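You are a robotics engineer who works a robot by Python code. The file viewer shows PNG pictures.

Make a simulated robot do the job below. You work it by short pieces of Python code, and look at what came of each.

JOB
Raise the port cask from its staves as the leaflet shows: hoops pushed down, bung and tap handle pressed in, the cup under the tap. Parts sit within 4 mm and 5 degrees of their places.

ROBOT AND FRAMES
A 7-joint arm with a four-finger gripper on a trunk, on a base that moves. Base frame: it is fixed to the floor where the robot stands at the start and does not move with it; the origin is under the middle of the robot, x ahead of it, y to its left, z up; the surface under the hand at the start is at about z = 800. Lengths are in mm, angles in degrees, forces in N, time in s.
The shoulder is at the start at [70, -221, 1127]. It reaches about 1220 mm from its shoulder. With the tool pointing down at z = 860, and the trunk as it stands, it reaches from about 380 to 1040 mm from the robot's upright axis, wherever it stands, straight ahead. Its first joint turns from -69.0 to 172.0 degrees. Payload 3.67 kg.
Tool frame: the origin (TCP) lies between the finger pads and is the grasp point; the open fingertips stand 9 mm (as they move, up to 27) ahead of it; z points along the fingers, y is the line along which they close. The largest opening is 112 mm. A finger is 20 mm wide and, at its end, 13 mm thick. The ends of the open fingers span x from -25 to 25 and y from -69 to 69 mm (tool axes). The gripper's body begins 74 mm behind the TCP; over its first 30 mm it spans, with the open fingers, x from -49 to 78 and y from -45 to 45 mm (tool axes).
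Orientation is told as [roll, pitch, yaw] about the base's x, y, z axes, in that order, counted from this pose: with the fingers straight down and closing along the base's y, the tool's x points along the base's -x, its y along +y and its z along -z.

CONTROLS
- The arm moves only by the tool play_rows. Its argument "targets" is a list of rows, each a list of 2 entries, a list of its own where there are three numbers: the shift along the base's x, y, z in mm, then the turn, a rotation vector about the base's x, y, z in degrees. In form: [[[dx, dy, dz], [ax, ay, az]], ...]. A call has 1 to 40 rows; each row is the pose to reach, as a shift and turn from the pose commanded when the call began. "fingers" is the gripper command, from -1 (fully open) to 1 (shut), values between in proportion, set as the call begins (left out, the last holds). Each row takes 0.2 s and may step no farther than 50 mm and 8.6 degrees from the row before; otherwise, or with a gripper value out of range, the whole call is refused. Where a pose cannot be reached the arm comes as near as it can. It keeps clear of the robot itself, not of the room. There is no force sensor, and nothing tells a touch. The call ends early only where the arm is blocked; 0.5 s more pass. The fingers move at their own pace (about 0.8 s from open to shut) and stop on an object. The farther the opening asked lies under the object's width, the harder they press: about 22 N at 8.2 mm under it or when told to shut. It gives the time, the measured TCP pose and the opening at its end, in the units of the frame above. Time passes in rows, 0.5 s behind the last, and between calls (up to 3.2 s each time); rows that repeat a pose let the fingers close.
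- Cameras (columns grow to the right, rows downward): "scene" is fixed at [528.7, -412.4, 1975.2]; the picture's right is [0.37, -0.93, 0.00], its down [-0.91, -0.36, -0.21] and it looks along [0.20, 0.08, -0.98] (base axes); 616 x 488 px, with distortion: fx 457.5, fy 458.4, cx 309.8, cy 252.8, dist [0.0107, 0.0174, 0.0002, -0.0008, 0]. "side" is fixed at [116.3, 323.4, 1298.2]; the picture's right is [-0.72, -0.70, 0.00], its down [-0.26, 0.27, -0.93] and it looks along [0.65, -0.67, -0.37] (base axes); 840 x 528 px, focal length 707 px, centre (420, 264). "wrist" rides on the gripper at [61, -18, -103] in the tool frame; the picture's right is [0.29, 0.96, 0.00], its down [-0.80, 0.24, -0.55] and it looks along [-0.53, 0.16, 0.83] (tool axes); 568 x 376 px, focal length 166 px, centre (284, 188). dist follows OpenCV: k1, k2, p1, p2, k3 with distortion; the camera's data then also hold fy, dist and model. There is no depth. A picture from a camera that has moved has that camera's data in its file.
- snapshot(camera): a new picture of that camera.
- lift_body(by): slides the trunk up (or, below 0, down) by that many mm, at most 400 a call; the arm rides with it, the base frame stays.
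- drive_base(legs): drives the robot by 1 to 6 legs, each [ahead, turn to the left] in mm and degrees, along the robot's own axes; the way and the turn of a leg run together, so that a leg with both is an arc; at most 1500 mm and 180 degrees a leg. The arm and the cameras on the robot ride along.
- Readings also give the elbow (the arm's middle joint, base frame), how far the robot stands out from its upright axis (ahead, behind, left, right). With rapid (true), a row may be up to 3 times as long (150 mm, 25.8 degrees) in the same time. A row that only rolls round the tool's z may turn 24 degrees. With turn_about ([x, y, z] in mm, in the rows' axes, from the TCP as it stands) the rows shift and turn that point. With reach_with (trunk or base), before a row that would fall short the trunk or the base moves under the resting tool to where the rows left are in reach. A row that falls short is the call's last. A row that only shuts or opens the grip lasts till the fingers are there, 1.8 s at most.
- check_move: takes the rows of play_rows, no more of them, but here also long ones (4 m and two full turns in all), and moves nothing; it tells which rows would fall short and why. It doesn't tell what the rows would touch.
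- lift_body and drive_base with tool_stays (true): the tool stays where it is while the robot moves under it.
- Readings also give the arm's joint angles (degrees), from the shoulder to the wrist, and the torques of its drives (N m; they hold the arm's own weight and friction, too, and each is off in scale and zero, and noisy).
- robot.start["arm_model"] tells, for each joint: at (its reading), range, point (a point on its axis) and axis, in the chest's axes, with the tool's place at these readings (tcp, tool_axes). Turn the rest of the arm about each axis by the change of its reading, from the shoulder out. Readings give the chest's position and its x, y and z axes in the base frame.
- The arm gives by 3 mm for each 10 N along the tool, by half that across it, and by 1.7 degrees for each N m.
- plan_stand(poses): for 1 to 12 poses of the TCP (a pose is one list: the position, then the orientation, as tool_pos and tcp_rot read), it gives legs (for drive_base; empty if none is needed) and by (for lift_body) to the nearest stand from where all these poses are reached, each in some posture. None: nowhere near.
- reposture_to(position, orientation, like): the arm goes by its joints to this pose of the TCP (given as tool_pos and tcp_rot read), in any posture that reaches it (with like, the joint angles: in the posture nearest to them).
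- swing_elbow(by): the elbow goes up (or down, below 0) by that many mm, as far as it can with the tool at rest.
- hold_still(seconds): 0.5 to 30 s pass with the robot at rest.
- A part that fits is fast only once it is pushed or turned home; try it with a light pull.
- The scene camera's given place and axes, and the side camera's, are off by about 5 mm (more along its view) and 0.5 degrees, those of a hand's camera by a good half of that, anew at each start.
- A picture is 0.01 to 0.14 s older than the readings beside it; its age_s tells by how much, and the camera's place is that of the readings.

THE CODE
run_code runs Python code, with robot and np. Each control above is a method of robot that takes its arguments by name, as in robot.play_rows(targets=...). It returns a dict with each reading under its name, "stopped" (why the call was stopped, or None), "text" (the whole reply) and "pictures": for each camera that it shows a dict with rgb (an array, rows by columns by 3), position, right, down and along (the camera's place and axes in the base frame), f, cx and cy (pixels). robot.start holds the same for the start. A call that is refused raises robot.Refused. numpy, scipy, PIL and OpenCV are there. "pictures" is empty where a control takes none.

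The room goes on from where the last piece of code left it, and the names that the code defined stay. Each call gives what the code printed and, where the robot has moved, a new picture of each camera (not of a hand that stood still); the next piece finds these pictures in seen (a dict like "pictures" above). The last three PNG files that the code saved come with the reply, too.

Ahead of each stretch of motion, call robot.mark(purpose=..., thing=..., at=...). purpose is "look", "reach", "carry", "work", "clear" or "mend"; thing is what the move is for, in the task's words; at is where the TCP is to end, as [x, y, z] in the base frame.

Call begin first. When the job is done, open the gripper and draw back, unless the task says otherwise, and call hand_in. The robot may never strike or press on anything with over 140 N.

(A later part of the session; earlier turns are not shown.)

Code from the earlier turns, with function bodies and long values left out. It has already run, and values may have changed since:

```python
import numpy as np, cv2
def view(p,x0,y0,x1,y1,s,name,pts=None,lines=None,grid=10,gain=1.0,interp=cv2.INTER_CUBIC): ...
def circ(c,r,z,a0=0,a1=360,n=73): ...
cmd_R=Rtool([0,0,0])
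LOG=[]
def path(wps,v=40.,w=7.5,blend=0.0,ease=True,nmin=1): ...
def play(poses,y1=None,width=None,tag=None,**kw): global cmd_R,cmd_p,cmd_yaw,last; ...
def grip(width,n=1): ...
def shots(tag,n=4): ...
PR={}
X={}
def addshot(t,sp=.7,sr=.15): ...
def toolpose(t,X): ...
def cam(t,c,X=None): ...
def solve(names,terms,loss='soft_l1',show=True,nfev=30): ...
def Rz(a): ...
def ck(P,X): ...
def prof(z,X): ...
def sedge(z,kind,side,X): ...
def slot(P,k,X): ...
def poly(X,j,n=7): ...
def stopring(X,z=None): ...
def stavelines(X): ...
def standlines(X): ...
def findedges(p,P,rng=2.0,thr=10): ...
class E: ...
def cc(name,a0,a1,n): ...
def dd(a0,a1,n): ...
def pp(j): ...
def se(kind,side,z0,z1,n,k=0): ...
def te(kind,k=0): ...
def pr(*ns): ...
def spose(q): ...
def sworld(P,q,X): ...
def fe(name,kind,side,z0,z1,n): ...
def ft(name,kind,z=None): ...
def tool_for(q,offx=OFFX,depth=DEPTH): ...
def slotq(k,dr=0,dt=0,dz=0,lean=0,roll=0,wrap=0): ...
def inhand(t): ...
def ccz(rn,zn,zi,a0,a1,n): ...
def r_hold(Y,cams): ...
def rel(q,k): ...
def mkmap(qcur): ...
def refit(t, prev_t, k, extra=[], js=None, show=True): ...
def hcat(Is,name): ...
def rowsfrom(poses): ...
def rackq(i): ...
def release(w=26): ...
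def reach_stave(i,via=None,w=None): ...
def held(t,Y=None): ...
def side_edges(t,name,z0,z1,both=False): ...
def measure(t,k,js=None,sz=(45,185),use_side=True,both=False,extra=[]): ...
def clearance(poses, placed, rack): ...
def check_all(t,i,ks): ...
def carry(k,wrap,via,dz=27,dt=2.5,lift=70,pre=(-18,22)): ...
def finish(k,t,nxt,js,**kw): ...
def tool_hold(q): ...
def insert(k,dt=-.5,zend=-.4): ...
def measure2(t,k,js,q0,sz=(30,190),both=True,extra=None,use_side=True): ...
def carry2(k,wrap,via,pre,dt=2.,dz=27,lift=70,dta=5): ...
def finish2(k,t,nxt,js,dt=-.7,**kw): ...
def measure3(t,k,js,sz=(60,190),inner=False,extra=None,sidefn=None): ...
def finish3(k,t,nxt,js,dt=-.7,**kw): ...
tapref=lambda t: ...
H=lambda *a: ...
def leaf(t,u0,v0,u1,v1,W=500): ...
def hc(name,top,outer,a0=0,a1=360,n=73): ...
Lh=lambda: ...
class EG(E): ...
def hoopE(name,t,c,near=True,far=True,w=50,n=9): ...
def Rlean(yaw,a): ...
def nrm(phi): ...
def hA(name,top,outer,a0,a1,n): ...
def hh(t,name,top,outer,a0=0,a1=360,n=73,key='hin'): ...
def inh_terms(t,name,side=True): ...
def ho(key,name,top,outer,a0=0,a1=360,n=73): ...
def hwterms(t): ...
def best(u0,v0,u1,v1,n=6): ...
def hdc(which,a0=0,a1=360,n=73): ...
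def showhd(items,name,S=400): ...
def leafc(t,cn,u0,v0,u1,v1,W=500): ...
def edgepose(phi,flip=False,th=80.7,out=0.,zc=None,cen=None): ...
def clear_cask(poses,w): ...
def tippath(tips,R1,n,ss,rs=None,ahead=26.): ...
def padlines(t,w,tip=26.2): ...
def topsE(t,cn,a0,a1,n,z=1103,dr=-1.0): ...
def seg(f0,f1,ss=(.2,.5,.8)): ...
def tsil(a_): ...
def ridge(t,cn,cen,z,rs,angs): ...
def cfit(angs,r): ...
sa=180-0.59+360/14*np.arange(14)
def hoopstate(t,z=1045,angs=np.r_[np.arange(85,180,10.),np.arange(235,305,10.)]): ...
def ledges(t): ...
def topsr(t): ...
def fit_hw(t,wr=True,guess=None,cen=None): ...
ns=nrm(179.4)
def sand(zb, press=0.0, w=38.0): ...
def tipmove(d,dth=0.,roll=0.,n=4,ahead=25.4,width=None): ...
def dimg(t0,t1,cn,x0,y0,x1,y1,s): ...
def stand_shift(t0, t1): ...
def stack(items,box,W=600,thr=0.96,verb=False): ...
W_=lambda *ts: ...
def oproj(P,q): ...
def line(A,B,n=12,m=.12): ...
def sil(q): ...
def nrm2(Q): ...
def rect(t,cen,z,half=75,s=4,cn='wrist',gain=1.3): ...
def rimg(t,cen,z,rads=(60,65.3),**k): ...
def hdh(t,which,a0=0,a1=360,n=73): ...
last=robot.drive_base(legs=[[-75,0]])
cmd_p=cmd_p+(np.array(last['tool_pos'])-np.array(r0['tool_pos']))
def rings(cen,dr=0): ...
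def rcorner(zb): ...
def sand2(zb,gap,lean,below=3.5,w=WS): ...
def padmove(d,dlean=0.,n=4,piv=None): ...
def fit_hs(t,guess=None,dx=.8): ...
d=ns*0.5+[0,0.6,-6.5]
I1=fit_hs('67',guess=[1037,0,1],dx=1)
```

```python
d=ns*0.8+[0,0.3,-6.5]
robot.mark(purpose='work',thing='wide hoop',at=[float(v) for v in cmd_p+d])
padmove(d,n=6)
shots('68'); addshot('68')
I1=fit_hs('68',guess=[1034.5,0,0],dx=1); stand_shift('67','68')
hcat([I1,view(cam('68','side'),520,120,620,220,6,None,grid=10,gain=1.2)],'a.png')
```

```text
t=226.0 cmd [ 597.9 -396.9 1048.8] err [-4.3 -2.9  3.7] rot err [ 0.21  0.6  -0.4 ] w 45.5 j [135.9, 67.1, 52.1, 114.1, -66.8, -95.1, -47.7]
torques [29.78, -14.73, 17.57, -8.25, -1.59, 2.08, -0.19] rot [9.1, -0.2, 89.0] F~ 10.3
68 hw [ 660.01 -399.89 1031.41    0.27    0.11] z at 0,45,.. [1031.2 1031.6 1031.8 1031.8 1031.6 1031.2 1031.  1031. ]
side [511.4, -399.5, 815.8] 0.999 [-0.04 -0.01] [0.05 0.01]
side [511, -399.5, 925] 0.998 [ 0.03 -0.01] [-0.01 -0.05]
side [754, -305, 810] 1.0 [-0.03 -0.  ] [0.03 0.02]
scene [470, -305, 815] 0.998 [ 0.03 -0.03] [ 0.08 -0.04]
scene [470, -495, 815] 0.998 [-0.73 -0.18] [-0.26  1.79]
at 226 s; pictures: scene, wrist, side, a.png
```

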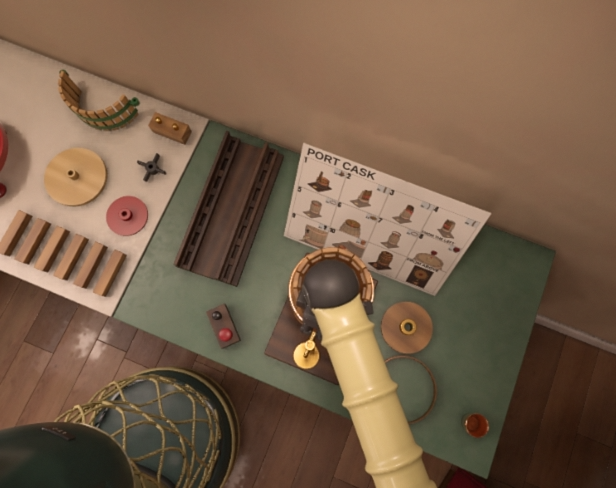

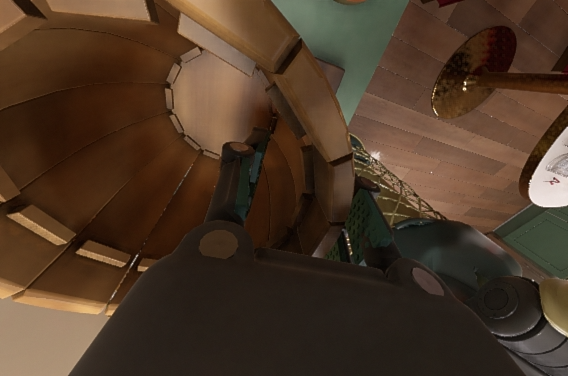

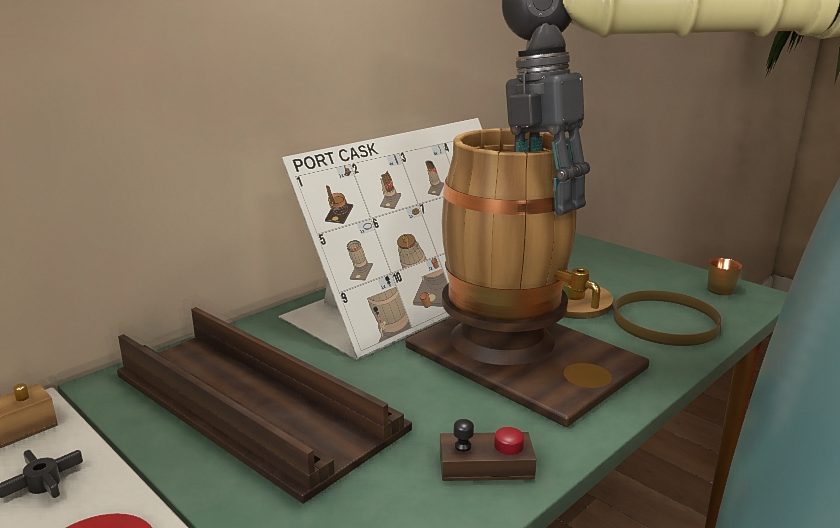

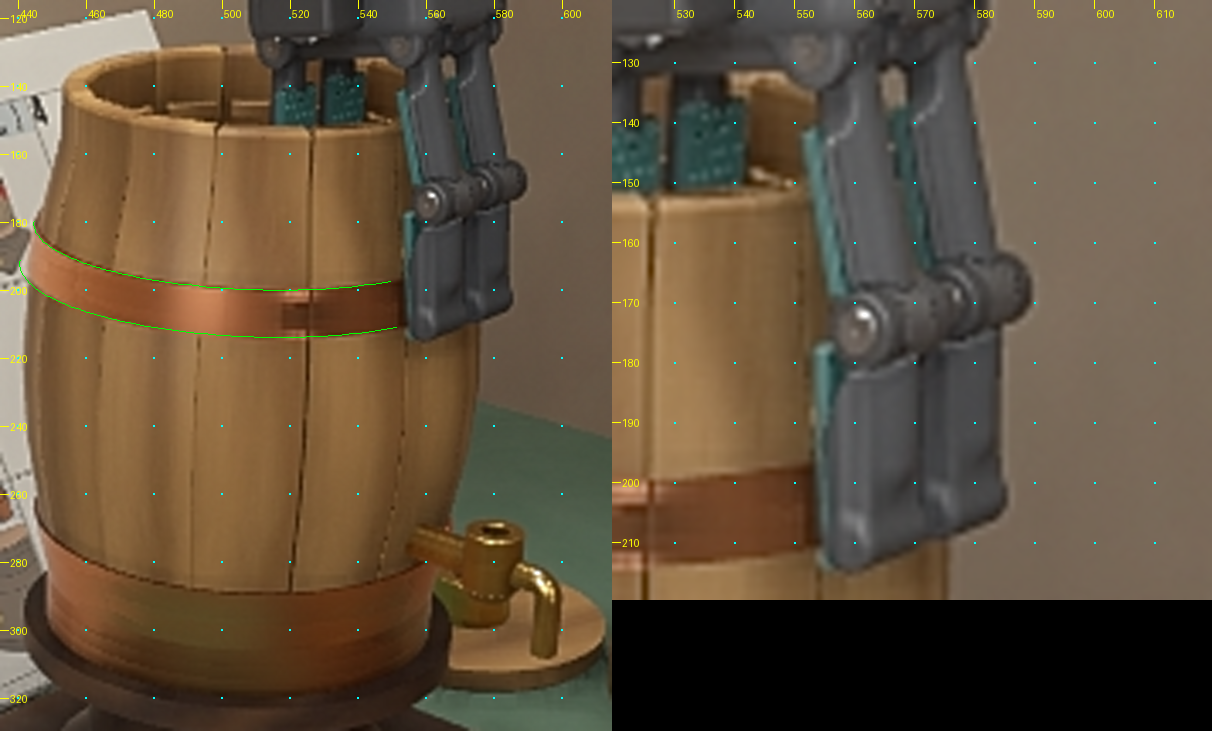

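```python
R=cmd_R.copy(); p0_=cmd_p+ns*6.5
robot.mark(purpose='clear',thing='wide hoop',at=[float(v) for v in p0_-R[:,2]*100])
pre=[(cmd_p+ns*2.5,R),(p0_,R)]
sv=cmd_p.copy(); cmd_p=p0_.copy()
pg=np.array([673.,-606.,838.])
poses,y1=path([(p0_-R[:,2]*100,(89.4,R)),([630,-500,1165],80),([668,-590,1080],66),(pg+[0,0,110],62),(pg+[0,0,42],62)],v=42,blend=0.7)
cmd_p=sv; poses=pre+poses
print(clear_cask(poses,50))
play(poses[:6]); robot.mark(purpose='reach',thing='top head',at=[float(v) for v in pg]) if False else None
```

```text
[ 0.  0.  0.  0.  9. 21. 30. 31. 31. 51. 66. 57. 58. 54. 52. 53. 55.]
t=227.8 cmd [ 614.7 -434.  1153.9] err [-1.2 -4.   1.8] rot err [ 0.22  0.24 -0.03] w 43.6 j [141.6, 66.7, 55.4, 106.9, -64.5, -102.2, -49.6]
at 228 s; pictures: scene, wrist, side
```

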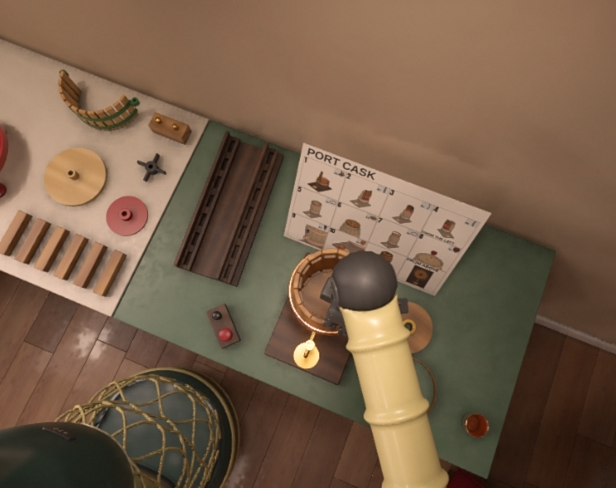

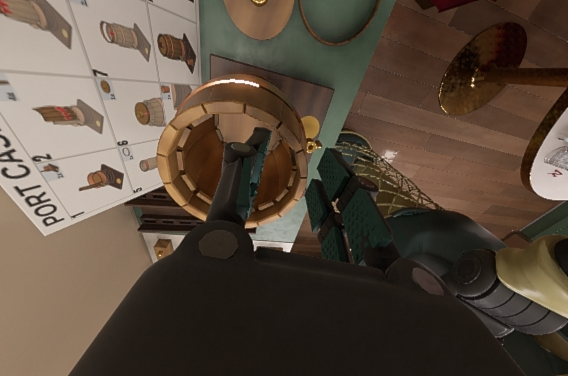

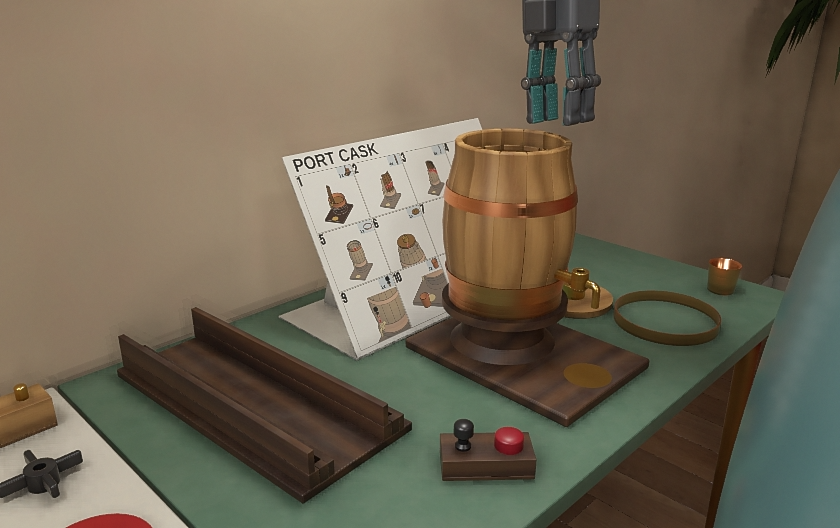

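```python
shots('69'); addshot('69')
robot.mark(purpose='reach',thing='top head',at=[float(v) for v in pg])
play(poses[6:],y1,width=52)
shots('70'); addshot('70')
I1=fit_hs('70',guess=[1029,0,1],dx=-1); r_=topsr('70'); print(r_); ok=np.abs(r_-70)<3.5; s_,e_=cfit(sa[ok],r_[ok]); print(s_); ringc=X['C']+s_[:2]
t='70'; X['hd'][:2]=[670.5,-608]; X['hd'][2:]=[64.4,10.8,18.35,22.2,10.9]; PR['hd']=(X['hd'].copy(),np.array([5,5,1,.3,.5,.5,.5]))
terms=[EG(t,'wrist',hdc('top',150,330,24)),EG(t,'wrist',hdc('top',50,75,4)),E(t,'wrist',hdc('bt',20,300,20),0.3,4),E(t,'wrist',hdc('ho',0,340,18),0.3,4)]
for rng in (3,1.5):
    for t_ in terms: t_.find(rng)
    solve(['hd'],terms)
tp,tR=toolpose(t,X); print(tp-cmd_p)
hcat([I1,view(cam(t,'wrist'),220,60,370,210,4,None,lines=[hdc(k)(X) for k in ('top','bb','bt','ho')],grid=20,gain=1.3)],'a.png')
```

```text
t=230.5 cmd [ 673. -606.  880.] err [-0.8 -2.7  1.5] rot err [-0.05 -0.09 -0.2 ] w 51.5 j [125.2, 75.2, 44.9, 97.2, -82.9, -78.3, -44.0]
70 hw [ 657.33 -400.66 1028.16   -0.35   -0.02] z at 0,45,.. [1028.2 1027.8 1027.6 1027.8 1028.1 1028.5 1028.7 1028.5]
[70.8 70.5 70.5 70.1  nan 71.9 69.1 68.8 69.2 69.3 76.3 70.3 70.3 70.4]
[-0.61 -0.38 70.08]
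rms 0.871358028181063 71
hd [ 670.62 -606.8    64.27   10.82   18.73   22.42   10.7 ] +- [0.07 0.16 0.15 0.3  0.1  0.29 0.08]
rms 0.5410208047007813 71
hd [ 670.61 -606.72   64.27   10.81   18.72   22.33   10.73] +- [0.06 0.16 0.15 0.3  0.09 0.28 0.08]
[-0.22 -2.21  1.18]
at 231 s; pictures: scene, wrist, side, a.png
```

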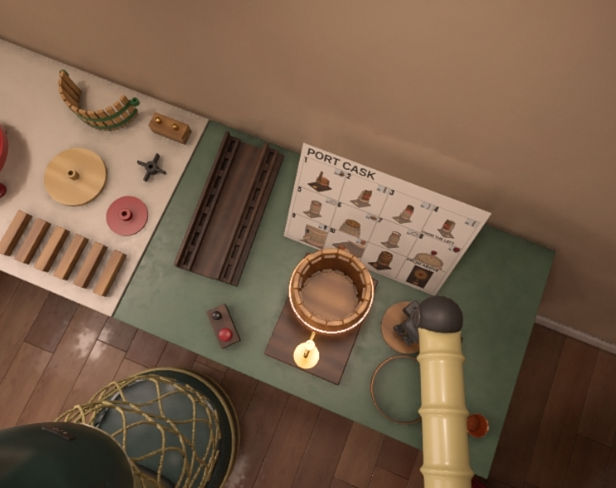

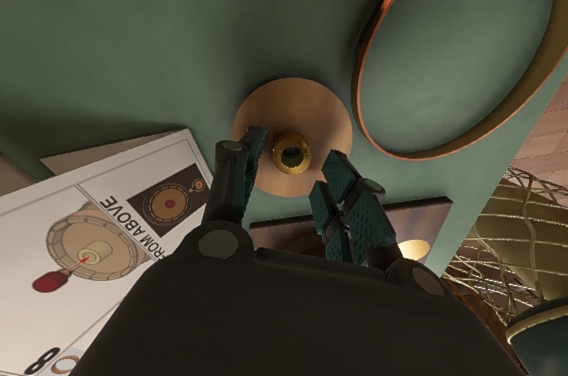

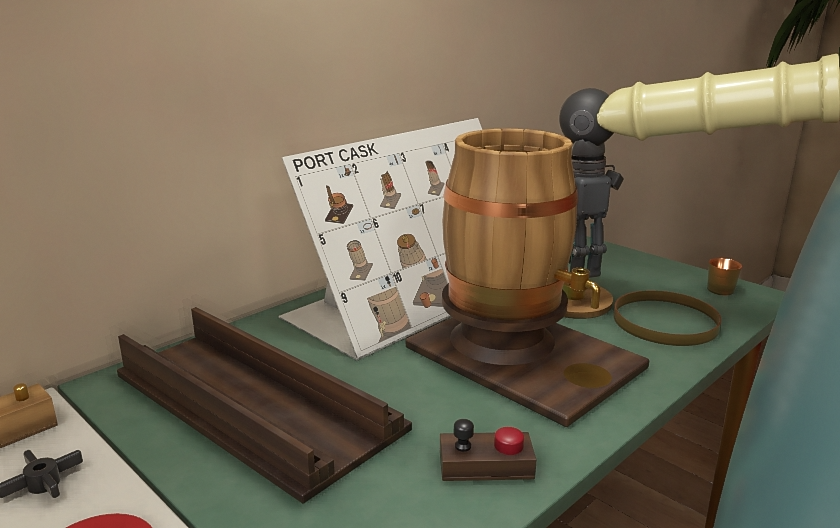

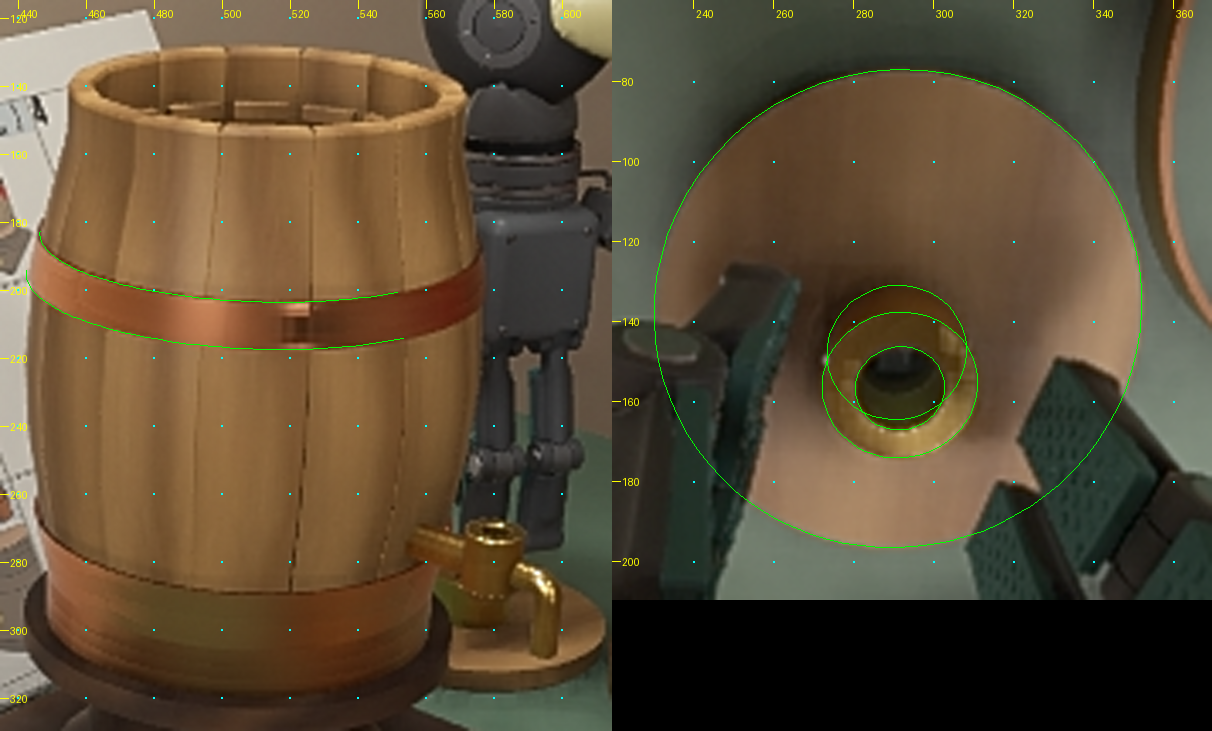

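```python
R=cmd_R.copy(); pg=cmd_p+np.array([X['hd'][0]-tp[0],X['hd'][1]-tp[1],838.6-tp[2]])
robot.mark(purpose='reach',thing='top head',at=[float(v) for v in pg])
play([(pg+[0,0,z_],R) for z_ in (34,20,8,2,0)])
grip(0)
assert 33<last['width']<39
tgt=np.array([ringc[0]+0.8,ringc[1]+2.5,1148.])
robot.mark(purpose='carry',thing='top head',at=[float(tgt[0]),float(tgt[1]),1122.])
poses,y1=path([(pg+[0,0,150],58),([668,-592,1140],36),([661,-510,1166],16),([tgt[0],-420,1163],0),(tgt,-0.6)],v=42,blend=0.8)
P=np.array([p for p,_ in poses]); print(np.c_[np.hypot(*(P[:,:2]-X['C']).T)-64.5,P[:,2]-40].round(0).T)
play(poses,y1)
shots('71'); addshot('71',sp=1.5)
t='71'
terms=[E(t,'wrist',hdh(t,'top',-110,-60,8),0.4,5),E(t,'wrist',hdh(t,'top',60,90,6),0.4,5),E(t,'wrist',hdh(t,'top',150,180,5),0.4,5),E(t,'wrist',hdh(t,'top',-40,40,10),0.4,4),E(t,'wrist',hdh(t,'bt',-60,60,10),0.3,6),E(t,'wrist',hdh(t,'ho',0,340,18),0.3,6)]
X['hdin'][:]=[0,0.2,29,0,-0.3]
for rng in (2.5,1.5):
    for t_ in terms: t_.find(rng)
    solve(['hdin'],terms)
L=[hdh(t,k)(X) for k in ('top','bot')]+rings(ringc,-1.0)
view(cam(t,'wrist'),180,40,400,240,5,'a.png',lines=L,grid=20,gain=1.3)
view(cam(t,'side'),440,90,590,170,8,'b.png',lines=L,grid=10)
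print(hdh(t,'bot',0,270,4)(X).mean(0),ringc)
```

```text
t=232.0 cmd [ 670.8 -604.5  837.4] err [-1.1 -3.   2.2] rot err [-0.05 -0.09 -0.2 ] w 51.5 j [122.7, 74.9, 42.9, 97.4, -83.8, -73.8, -43.5]
t=232.8 cmd [ 670.8 -604.5  837.4] err [-2.4 -1.9  1.9] rot err [ 0.04 -0.14 -0.2 ] w 34.8 j [122.8, 74.9, 42.9, 97.5, -83.8, -73.8, -43.5]
[[ 140.  140.  140.  140.  138.  135.  131.  127.  107.   78.   49.   13.  -26.  -54.  -62.]
 [ 819.  857.  896.  935.  974. 1012. 1051. 1088. 1107. 1116. 1124. 1125. 1124. 1116. 1108.]]
t=236.3 cmd [ 657.2 -398.3 1148. ] err [-2.  -4.8  0.9] rot err [ 0.2  0.3 -0.1] w 34.8 j [142.4, 61.4, 51.8, 106.0, -65.4, -93.4, 38.0]
rms 1.3505174158128923 58
hdin [-0.53 -0.01 29.66 -0.04 -0.41] +- [0.07 0.08 0.16 0.2  0.16]
rms 0.9002214128065203 56
hdin [-0.52 -0.   29.71 -0.15 -0.41] +- [0.07 0.07 0.15 0.17 0.16]
[ 656.33 -400.65 1108.58] [ 656.36 -400.81]
at 236 s; pictures: scene, wrist, side, a.png, b.png
```

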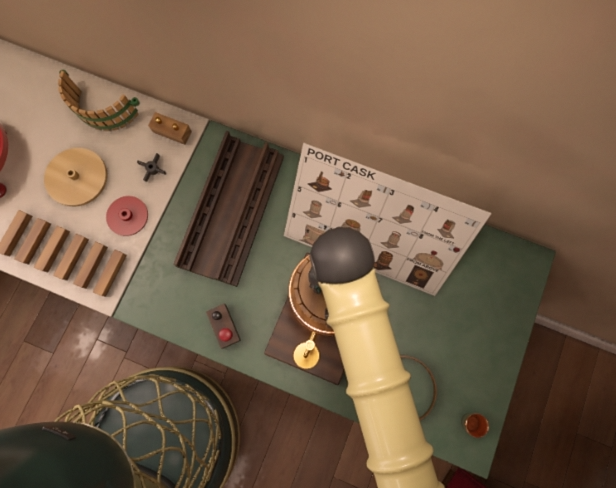

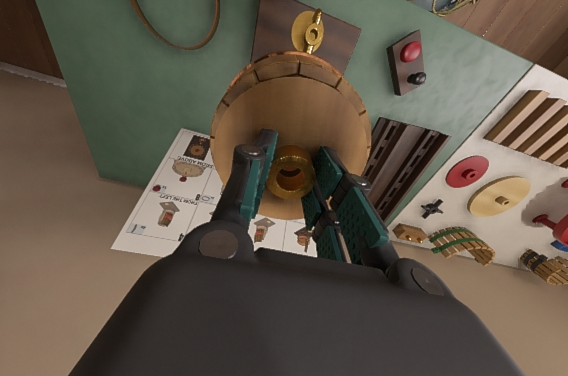

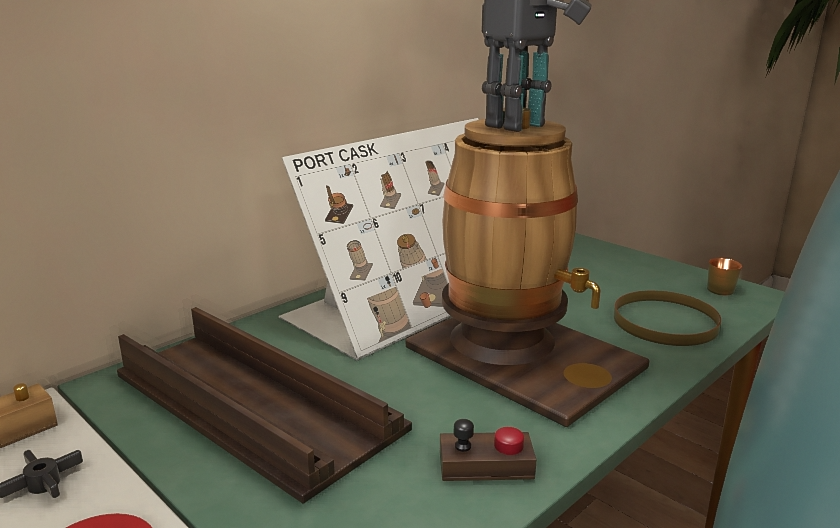

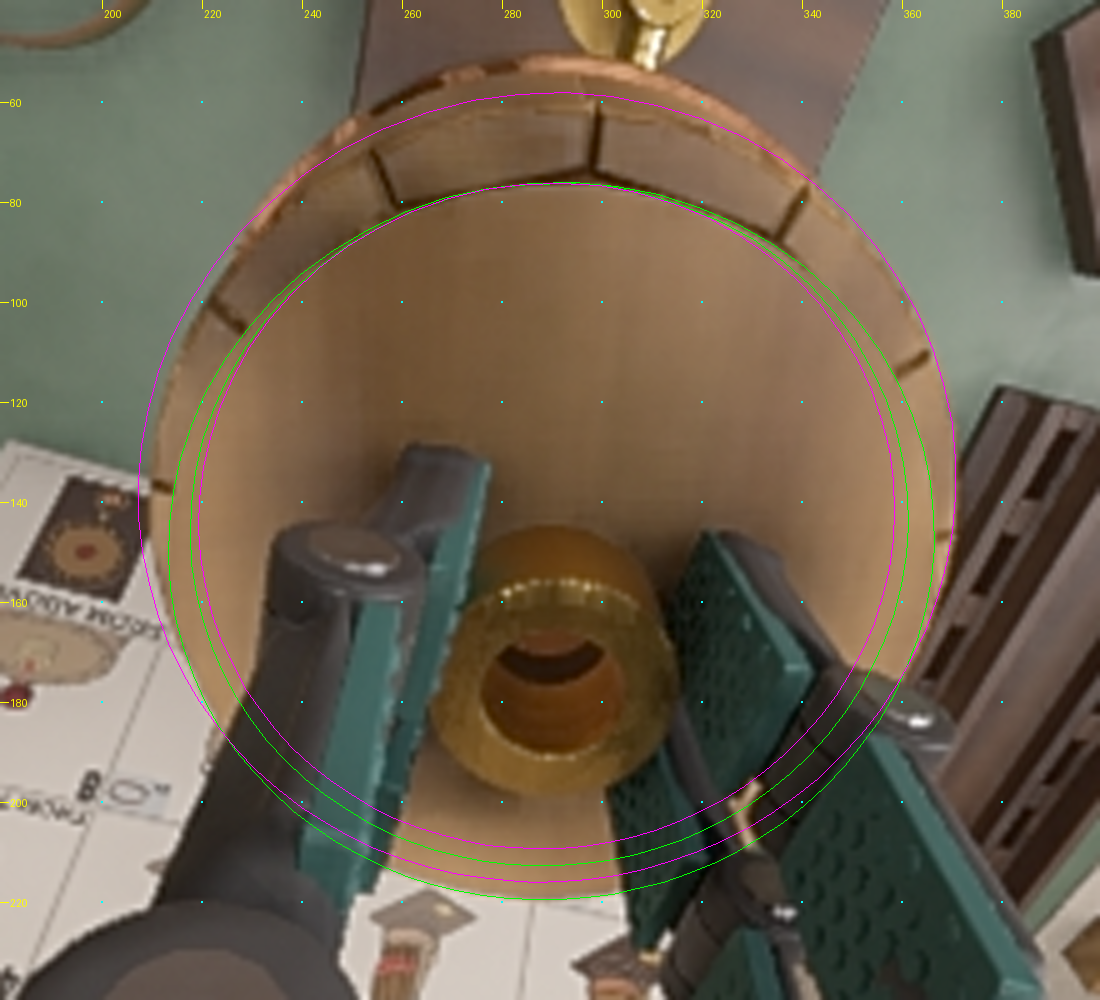

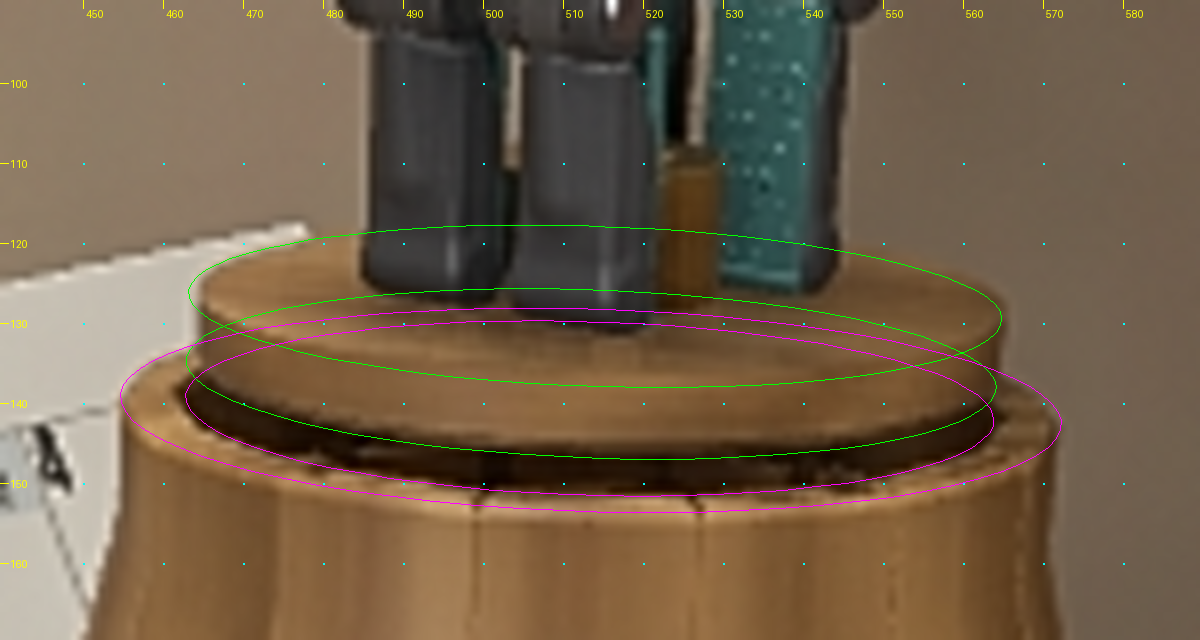

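```python
t='71'
X['tops']=np.array([*ringc,74.8]); PR['tops']=(X['tops'].copy(),np.array([.25,.25,.3]))
def jl(k):  # joint line between staves on top face
    a_=np.radians(180-0.59+360/14*(k+.5))
    return lambda X:np.array([[X['tops'][0]+r*np.cos(a_),X['tops'][1]+r*np.sin(a_),1102.3] for r in (68,70,72)])
ts=[E(t,'wrist',lambda X:circ(X['tops'][:2],X['tops'][2]-0.3,1101.5,268,300,7),0.4,6),E(t,'wrist',lambda X:circ(X['tops'][:2],X['tops'][2]-0.3,1101.5,88,115,7),0.4,6),
    E(t,'wrist',lambda X:circ(X['tops'][:2],X['tops'][2]-1.2,1103,150,240,12),0.6,3),
    E(t,'side',hdh(t,'bot',70,180,14),0.4,6),E(t,'side',hdh(t,'top',235,265,5),0.4,4),
    E(t,'side',seg(hdh(t,'top',41,41,1),hdh(t,'bot',41,41,1)),0.2,5),E(t,'side',seg(hdh(t,'top',213,213,1),hdh(t,'bot',213,213,1)),0.2,5),
    E(t,'side',tsil(42),0.3,4),E(t,'side',tsil(212),0.3,4),E(t,'wrist',dd(100,260,8),0.5,6)]
X['T71'][:3]=[0,-1,1.7]
for rng in (2.5,1.5):
    for t_ in ts+terms: t_.find(rng)
    solve(['T71','tops','hdin'],ts+terms)
hc_=hdh(t,'bot',0,270,4)(X).mean(0); print(hc_,X['tops'])
L=[hdh(t,k)(X) for k in ('top','bot')]+rings(X['tops'][:2],-1.0)
hcat([view(cam(t,'wrist'),195,45,385,230,3.2,None,lines=L,grid=20,gain=1.3),view(cam(t,'side'),445,105,585,170,4.4,None,lines=L,grid=10)],'a.png')
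```

```text
rms 1.3227587594468049 127
T71 [ 0.16 -1.36  0.13  0.17  0.19  0.14] +- [0.25 0.27 0.22 0.09 0.07 0.12]
tops [ 656.47 -400.74   74.91] +- [0.17 0.2  0.1 ]
hdin [-0.47  0.02 29.36 -0.38 -0.52] +- [0.07 0.07 0.15 0.15 0.16]
rms 1.0019892352716868 119
T71 [ 0.01 -1.42 -0.02  0.17  0.17  0.06] +- [0.25 0.27 0.21 0.09 0.07 0.12]
tops [ 656.46 -400.74   74.89] +- [0.17 0.2  0.1 ]
hdin [-0.49  0.02 29.41 -0.32 -0.58] +- [0.06 0.06 0.14 0.14 0.15]
[ 656.23 -401.9  1108.85] [ 656.46 -400.74   74.89]
at 236 s; pictures: a.png
```

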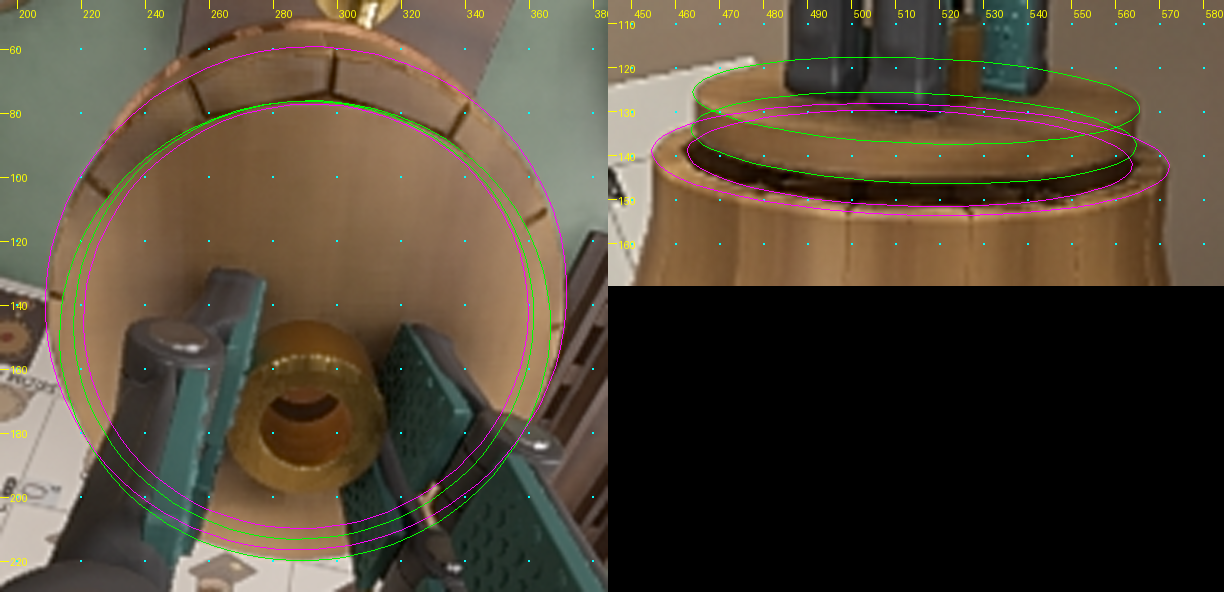

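```python
R=cmd_R.copy(); p0_=cmd_p+[0.2,0.8,0]
robot.mark(purpose='carry',thing='top head',at=[float(p0_[0]),float(p0_[1]),1122.])
play([(p0_+[0,0,z_],R) for z_ in (-2.5,-5.5,-8,-10.5)]); print(last['joint torques'],LOG[-2]['r']['joint torques'])
shots('72'); addshot('72',sp=1.5); t='72'
L=[hdh(t,k)(X) for k in ('top','bot')]+rings(X['tops'][:2],-1.0)
view(cam(t,'wrist'),190,40,390,230,5,'a.png',grid=20,gain=1.3)
hcat([view(cam(t,'side'),445,105,585,230,4.4,None,lines=L,grid=10),dimg('71','72','side',440,105,590,330,3)],'b.png')
```

```text
t=237.3 cmd [ 657.4 -397.5 1137.5] err [-0.3 -3.9  2.9] rot err [ 0.2  0.3 -0. ] w 34.8 j [142.0, 61.5, 51.3, 106.4, -65.8, -92.6, 38.0]
[32.97, -15.3, 18.5, -8.55, -0.13, 0.1, -0.23] [33.32, -15.97, 18.93, -9.25, 0.07, 0.15, -0.1]
at 237 s; pictures: scene, wrist, side, a.png, b.png
```

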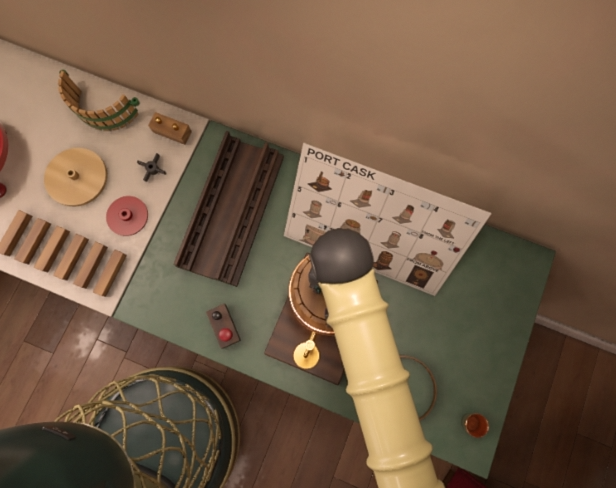

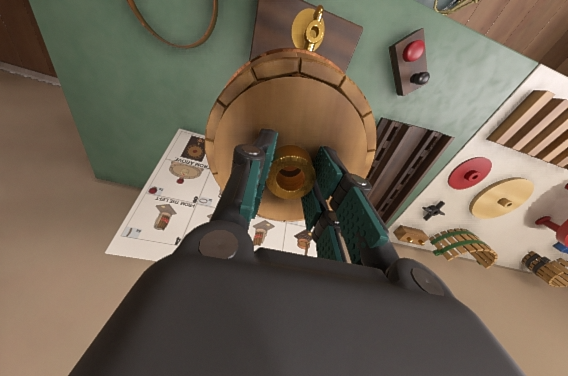

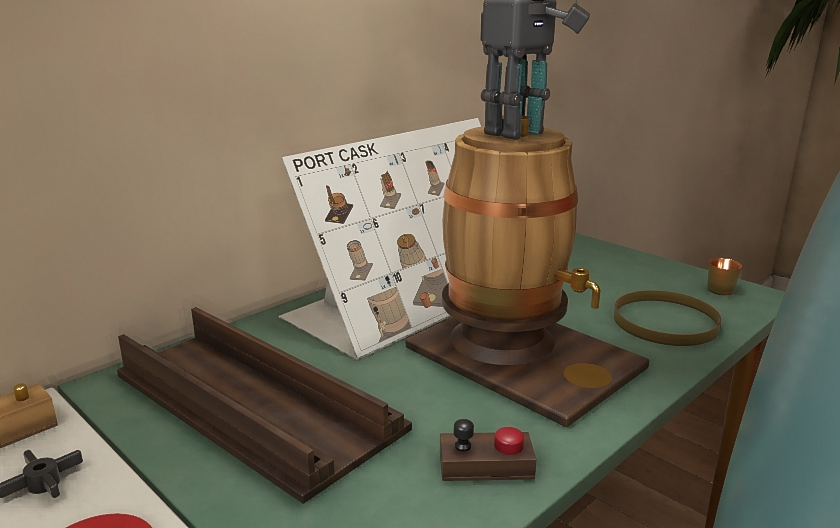

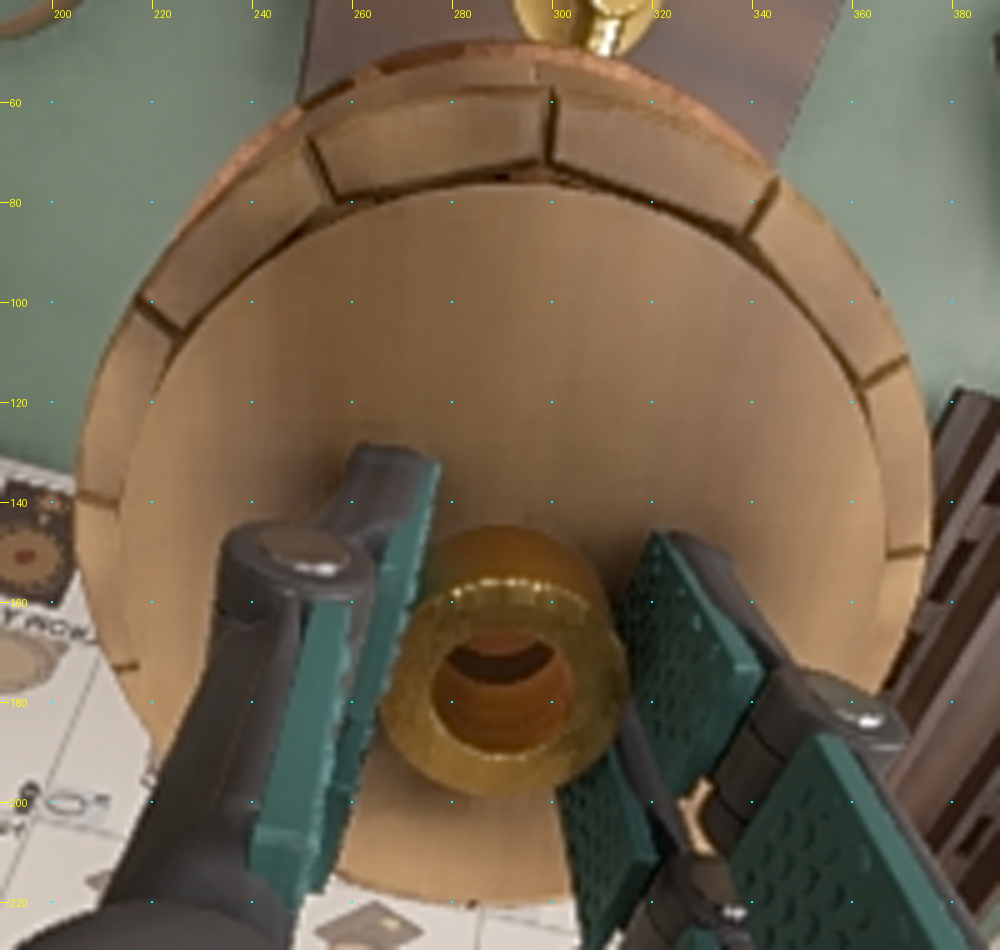

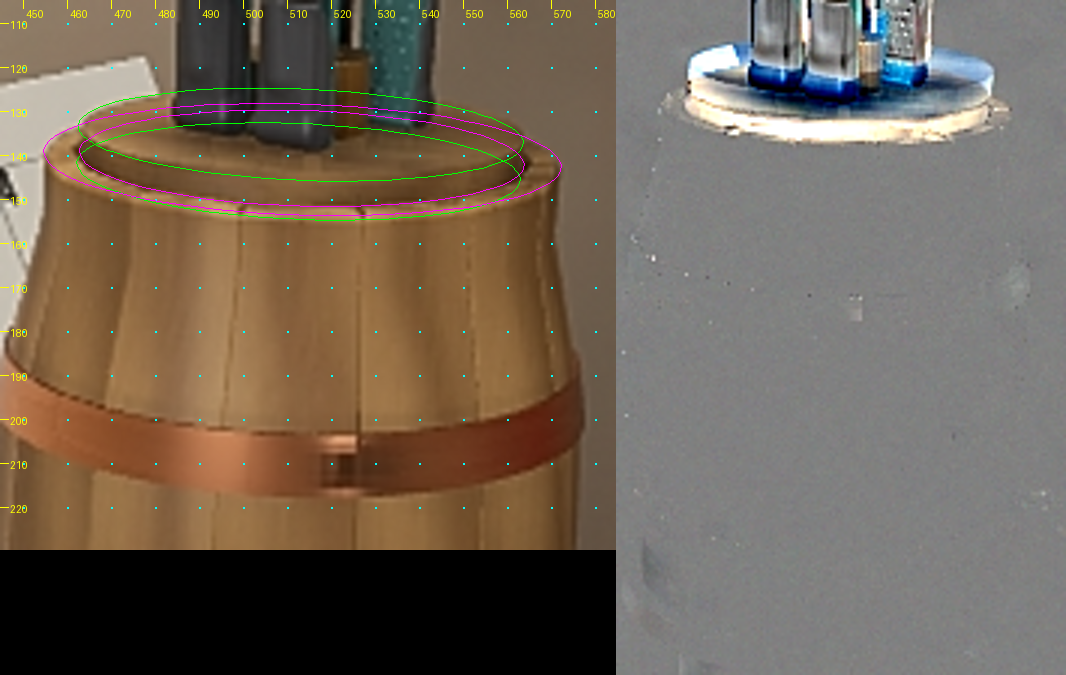

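```python
R=cmd_R.copy(); p0_=cmd_p+[-0.3,0,0]
play([(p0_+[0,0,z_],R) for z_ in (-1.5,-3.3,-5)]); print(last['joint torques'])
shots('73'); addshot('73',sp=1.5); t='73'
L=[hdh(t,k)(X) for k in ('top',)]+rings(X['tops'][:2],-1.0)
view(cam(t,'wrist'),190,40,390,230,5,'a.png',grid=20,gain=1.3)
hcat([view(cam(t,'side'),445,105,585,230,4.4,None,lines=L,grid=10),dimg('72','73','side',440,105,590,330,3)],'b.png')
```

```text
t=238.3 cmd [ 657.1 -397.5 1132.5] err [-3.8 -2.2  2.9] rot err [ 0.2  0.2 -0. ] w 34.8 j [141.9, 61.7, 51.0, 106.9, -66.1, -92.2, 38.2]
[33.48, -16.22, 18.42, -9.13, 0.09, 0.14, -0.18]
at 238 s; pictures: scene, wrist, side, a.png, b.png
```

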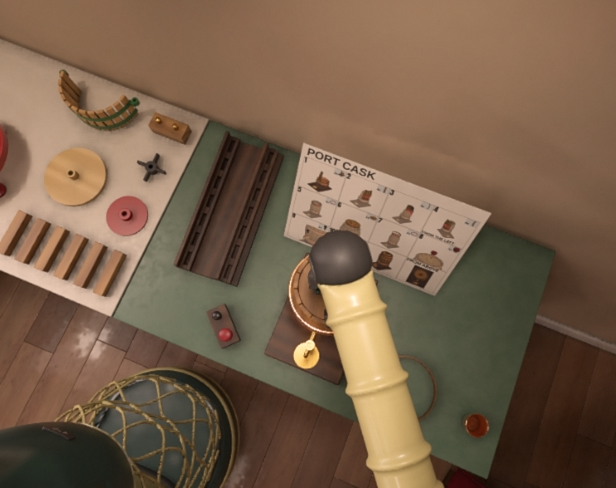

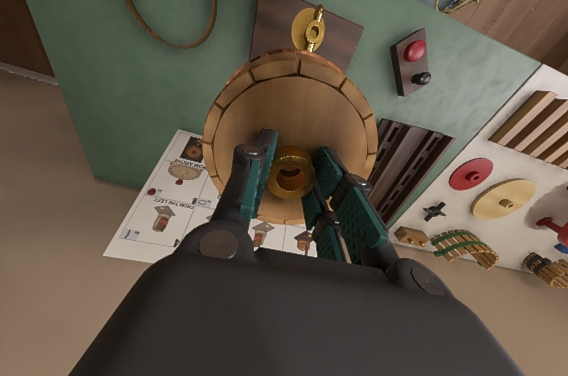

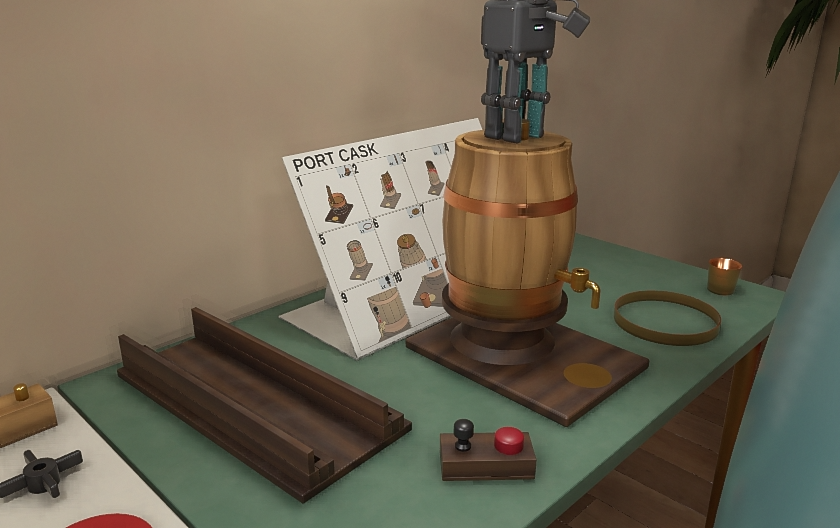

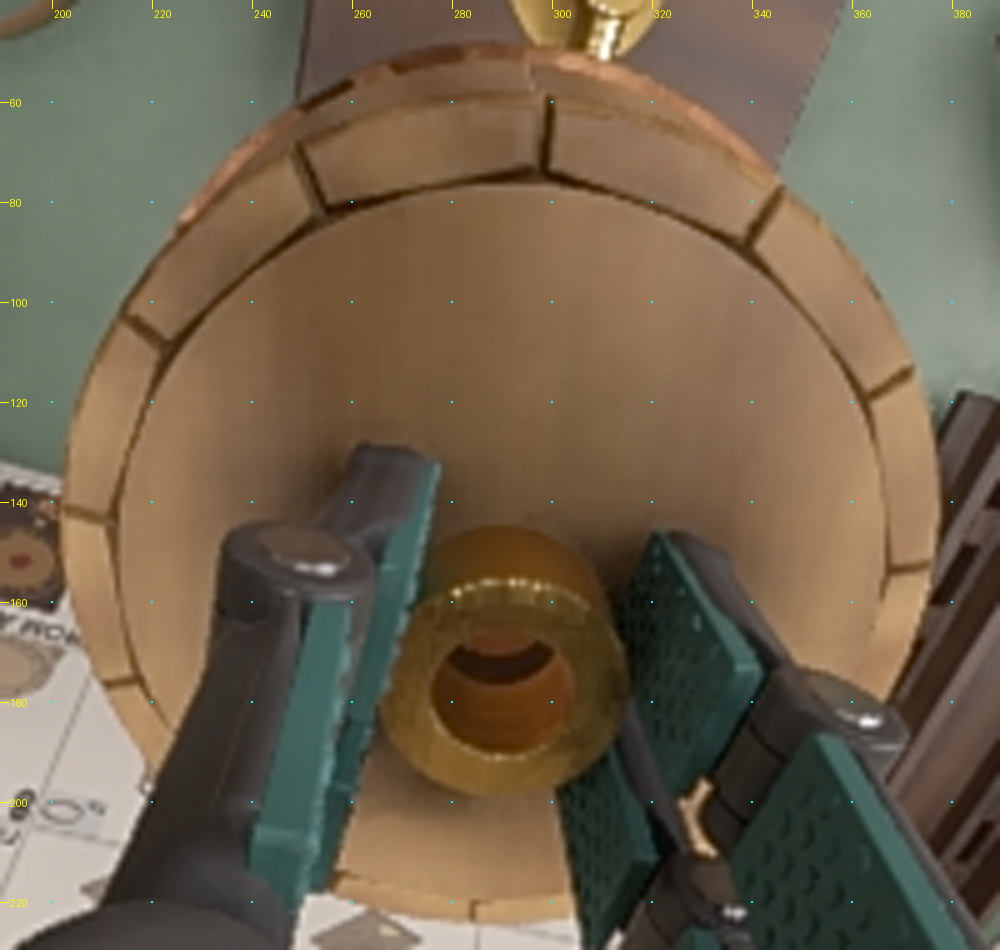

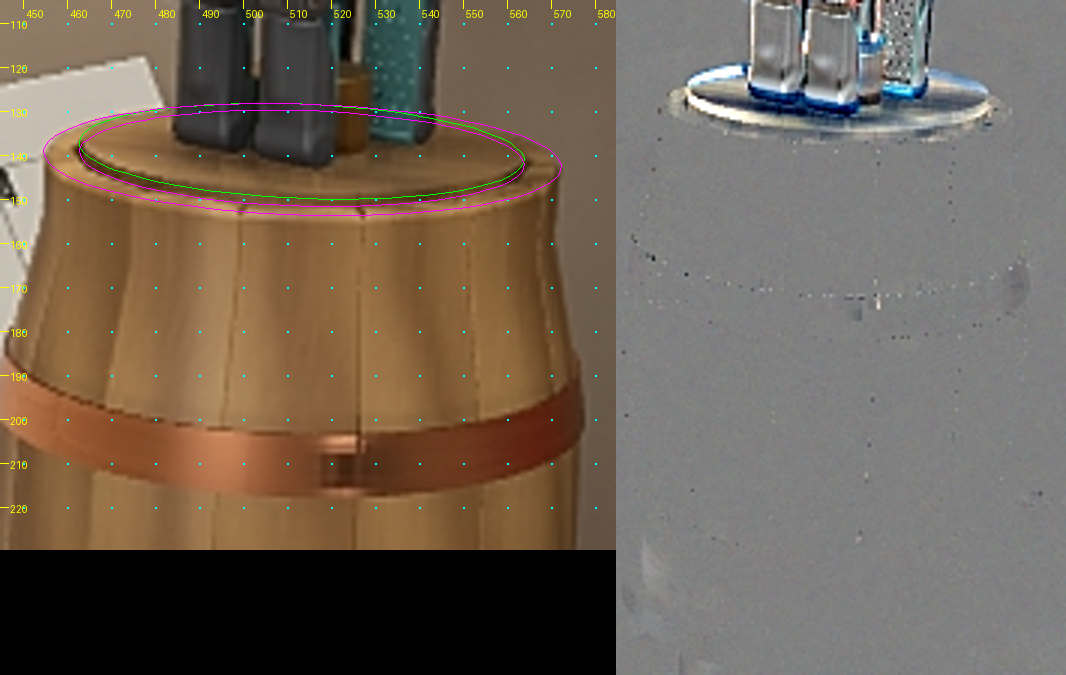

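```python
R=cmd_R.copy(); p0_=cmd_p.copy()
play([(p0_+[0,0,z_],R) for z_ in (-3,-7,-11,-13.5,-15)]); print(last['joint torques'])
shots('74'); addshot('74',sp=1.5); t='74'
L=[hdh(t,k)(X) for k in ('top',)]+rings(X['tops'][:2],-1.0)
view(cam(t,'wrist'),180,30,400,240,4.5,'a.png',grid=20,gain=1.3)
hcat([view(cam(t,'side'),445,105,585,230,4.4,None,lines=L,grid=10),dimg('73','74','side',440,105,590,330,3)],'b.png')
print(hdh(t,'bot',0,270,4)(X).mean(0))
```

```text
t=239.4 cmd [ 657.1 -397.5 1117.5] err [-2.9 -3.4  7.3] rot err [ 0.   0.1 -0.1] w 34.8 j [141.5, 61.9, 50.4, 107.5, -66.7, -91.1, 38.4]
[29.59, -15.39, 14.88, -5.48, 0.3, 0.38, -0.17]
[ 655.91 -399.46 1081.97]
at 239 s; pictures: scene, wrist, side, a.png, b.png
```

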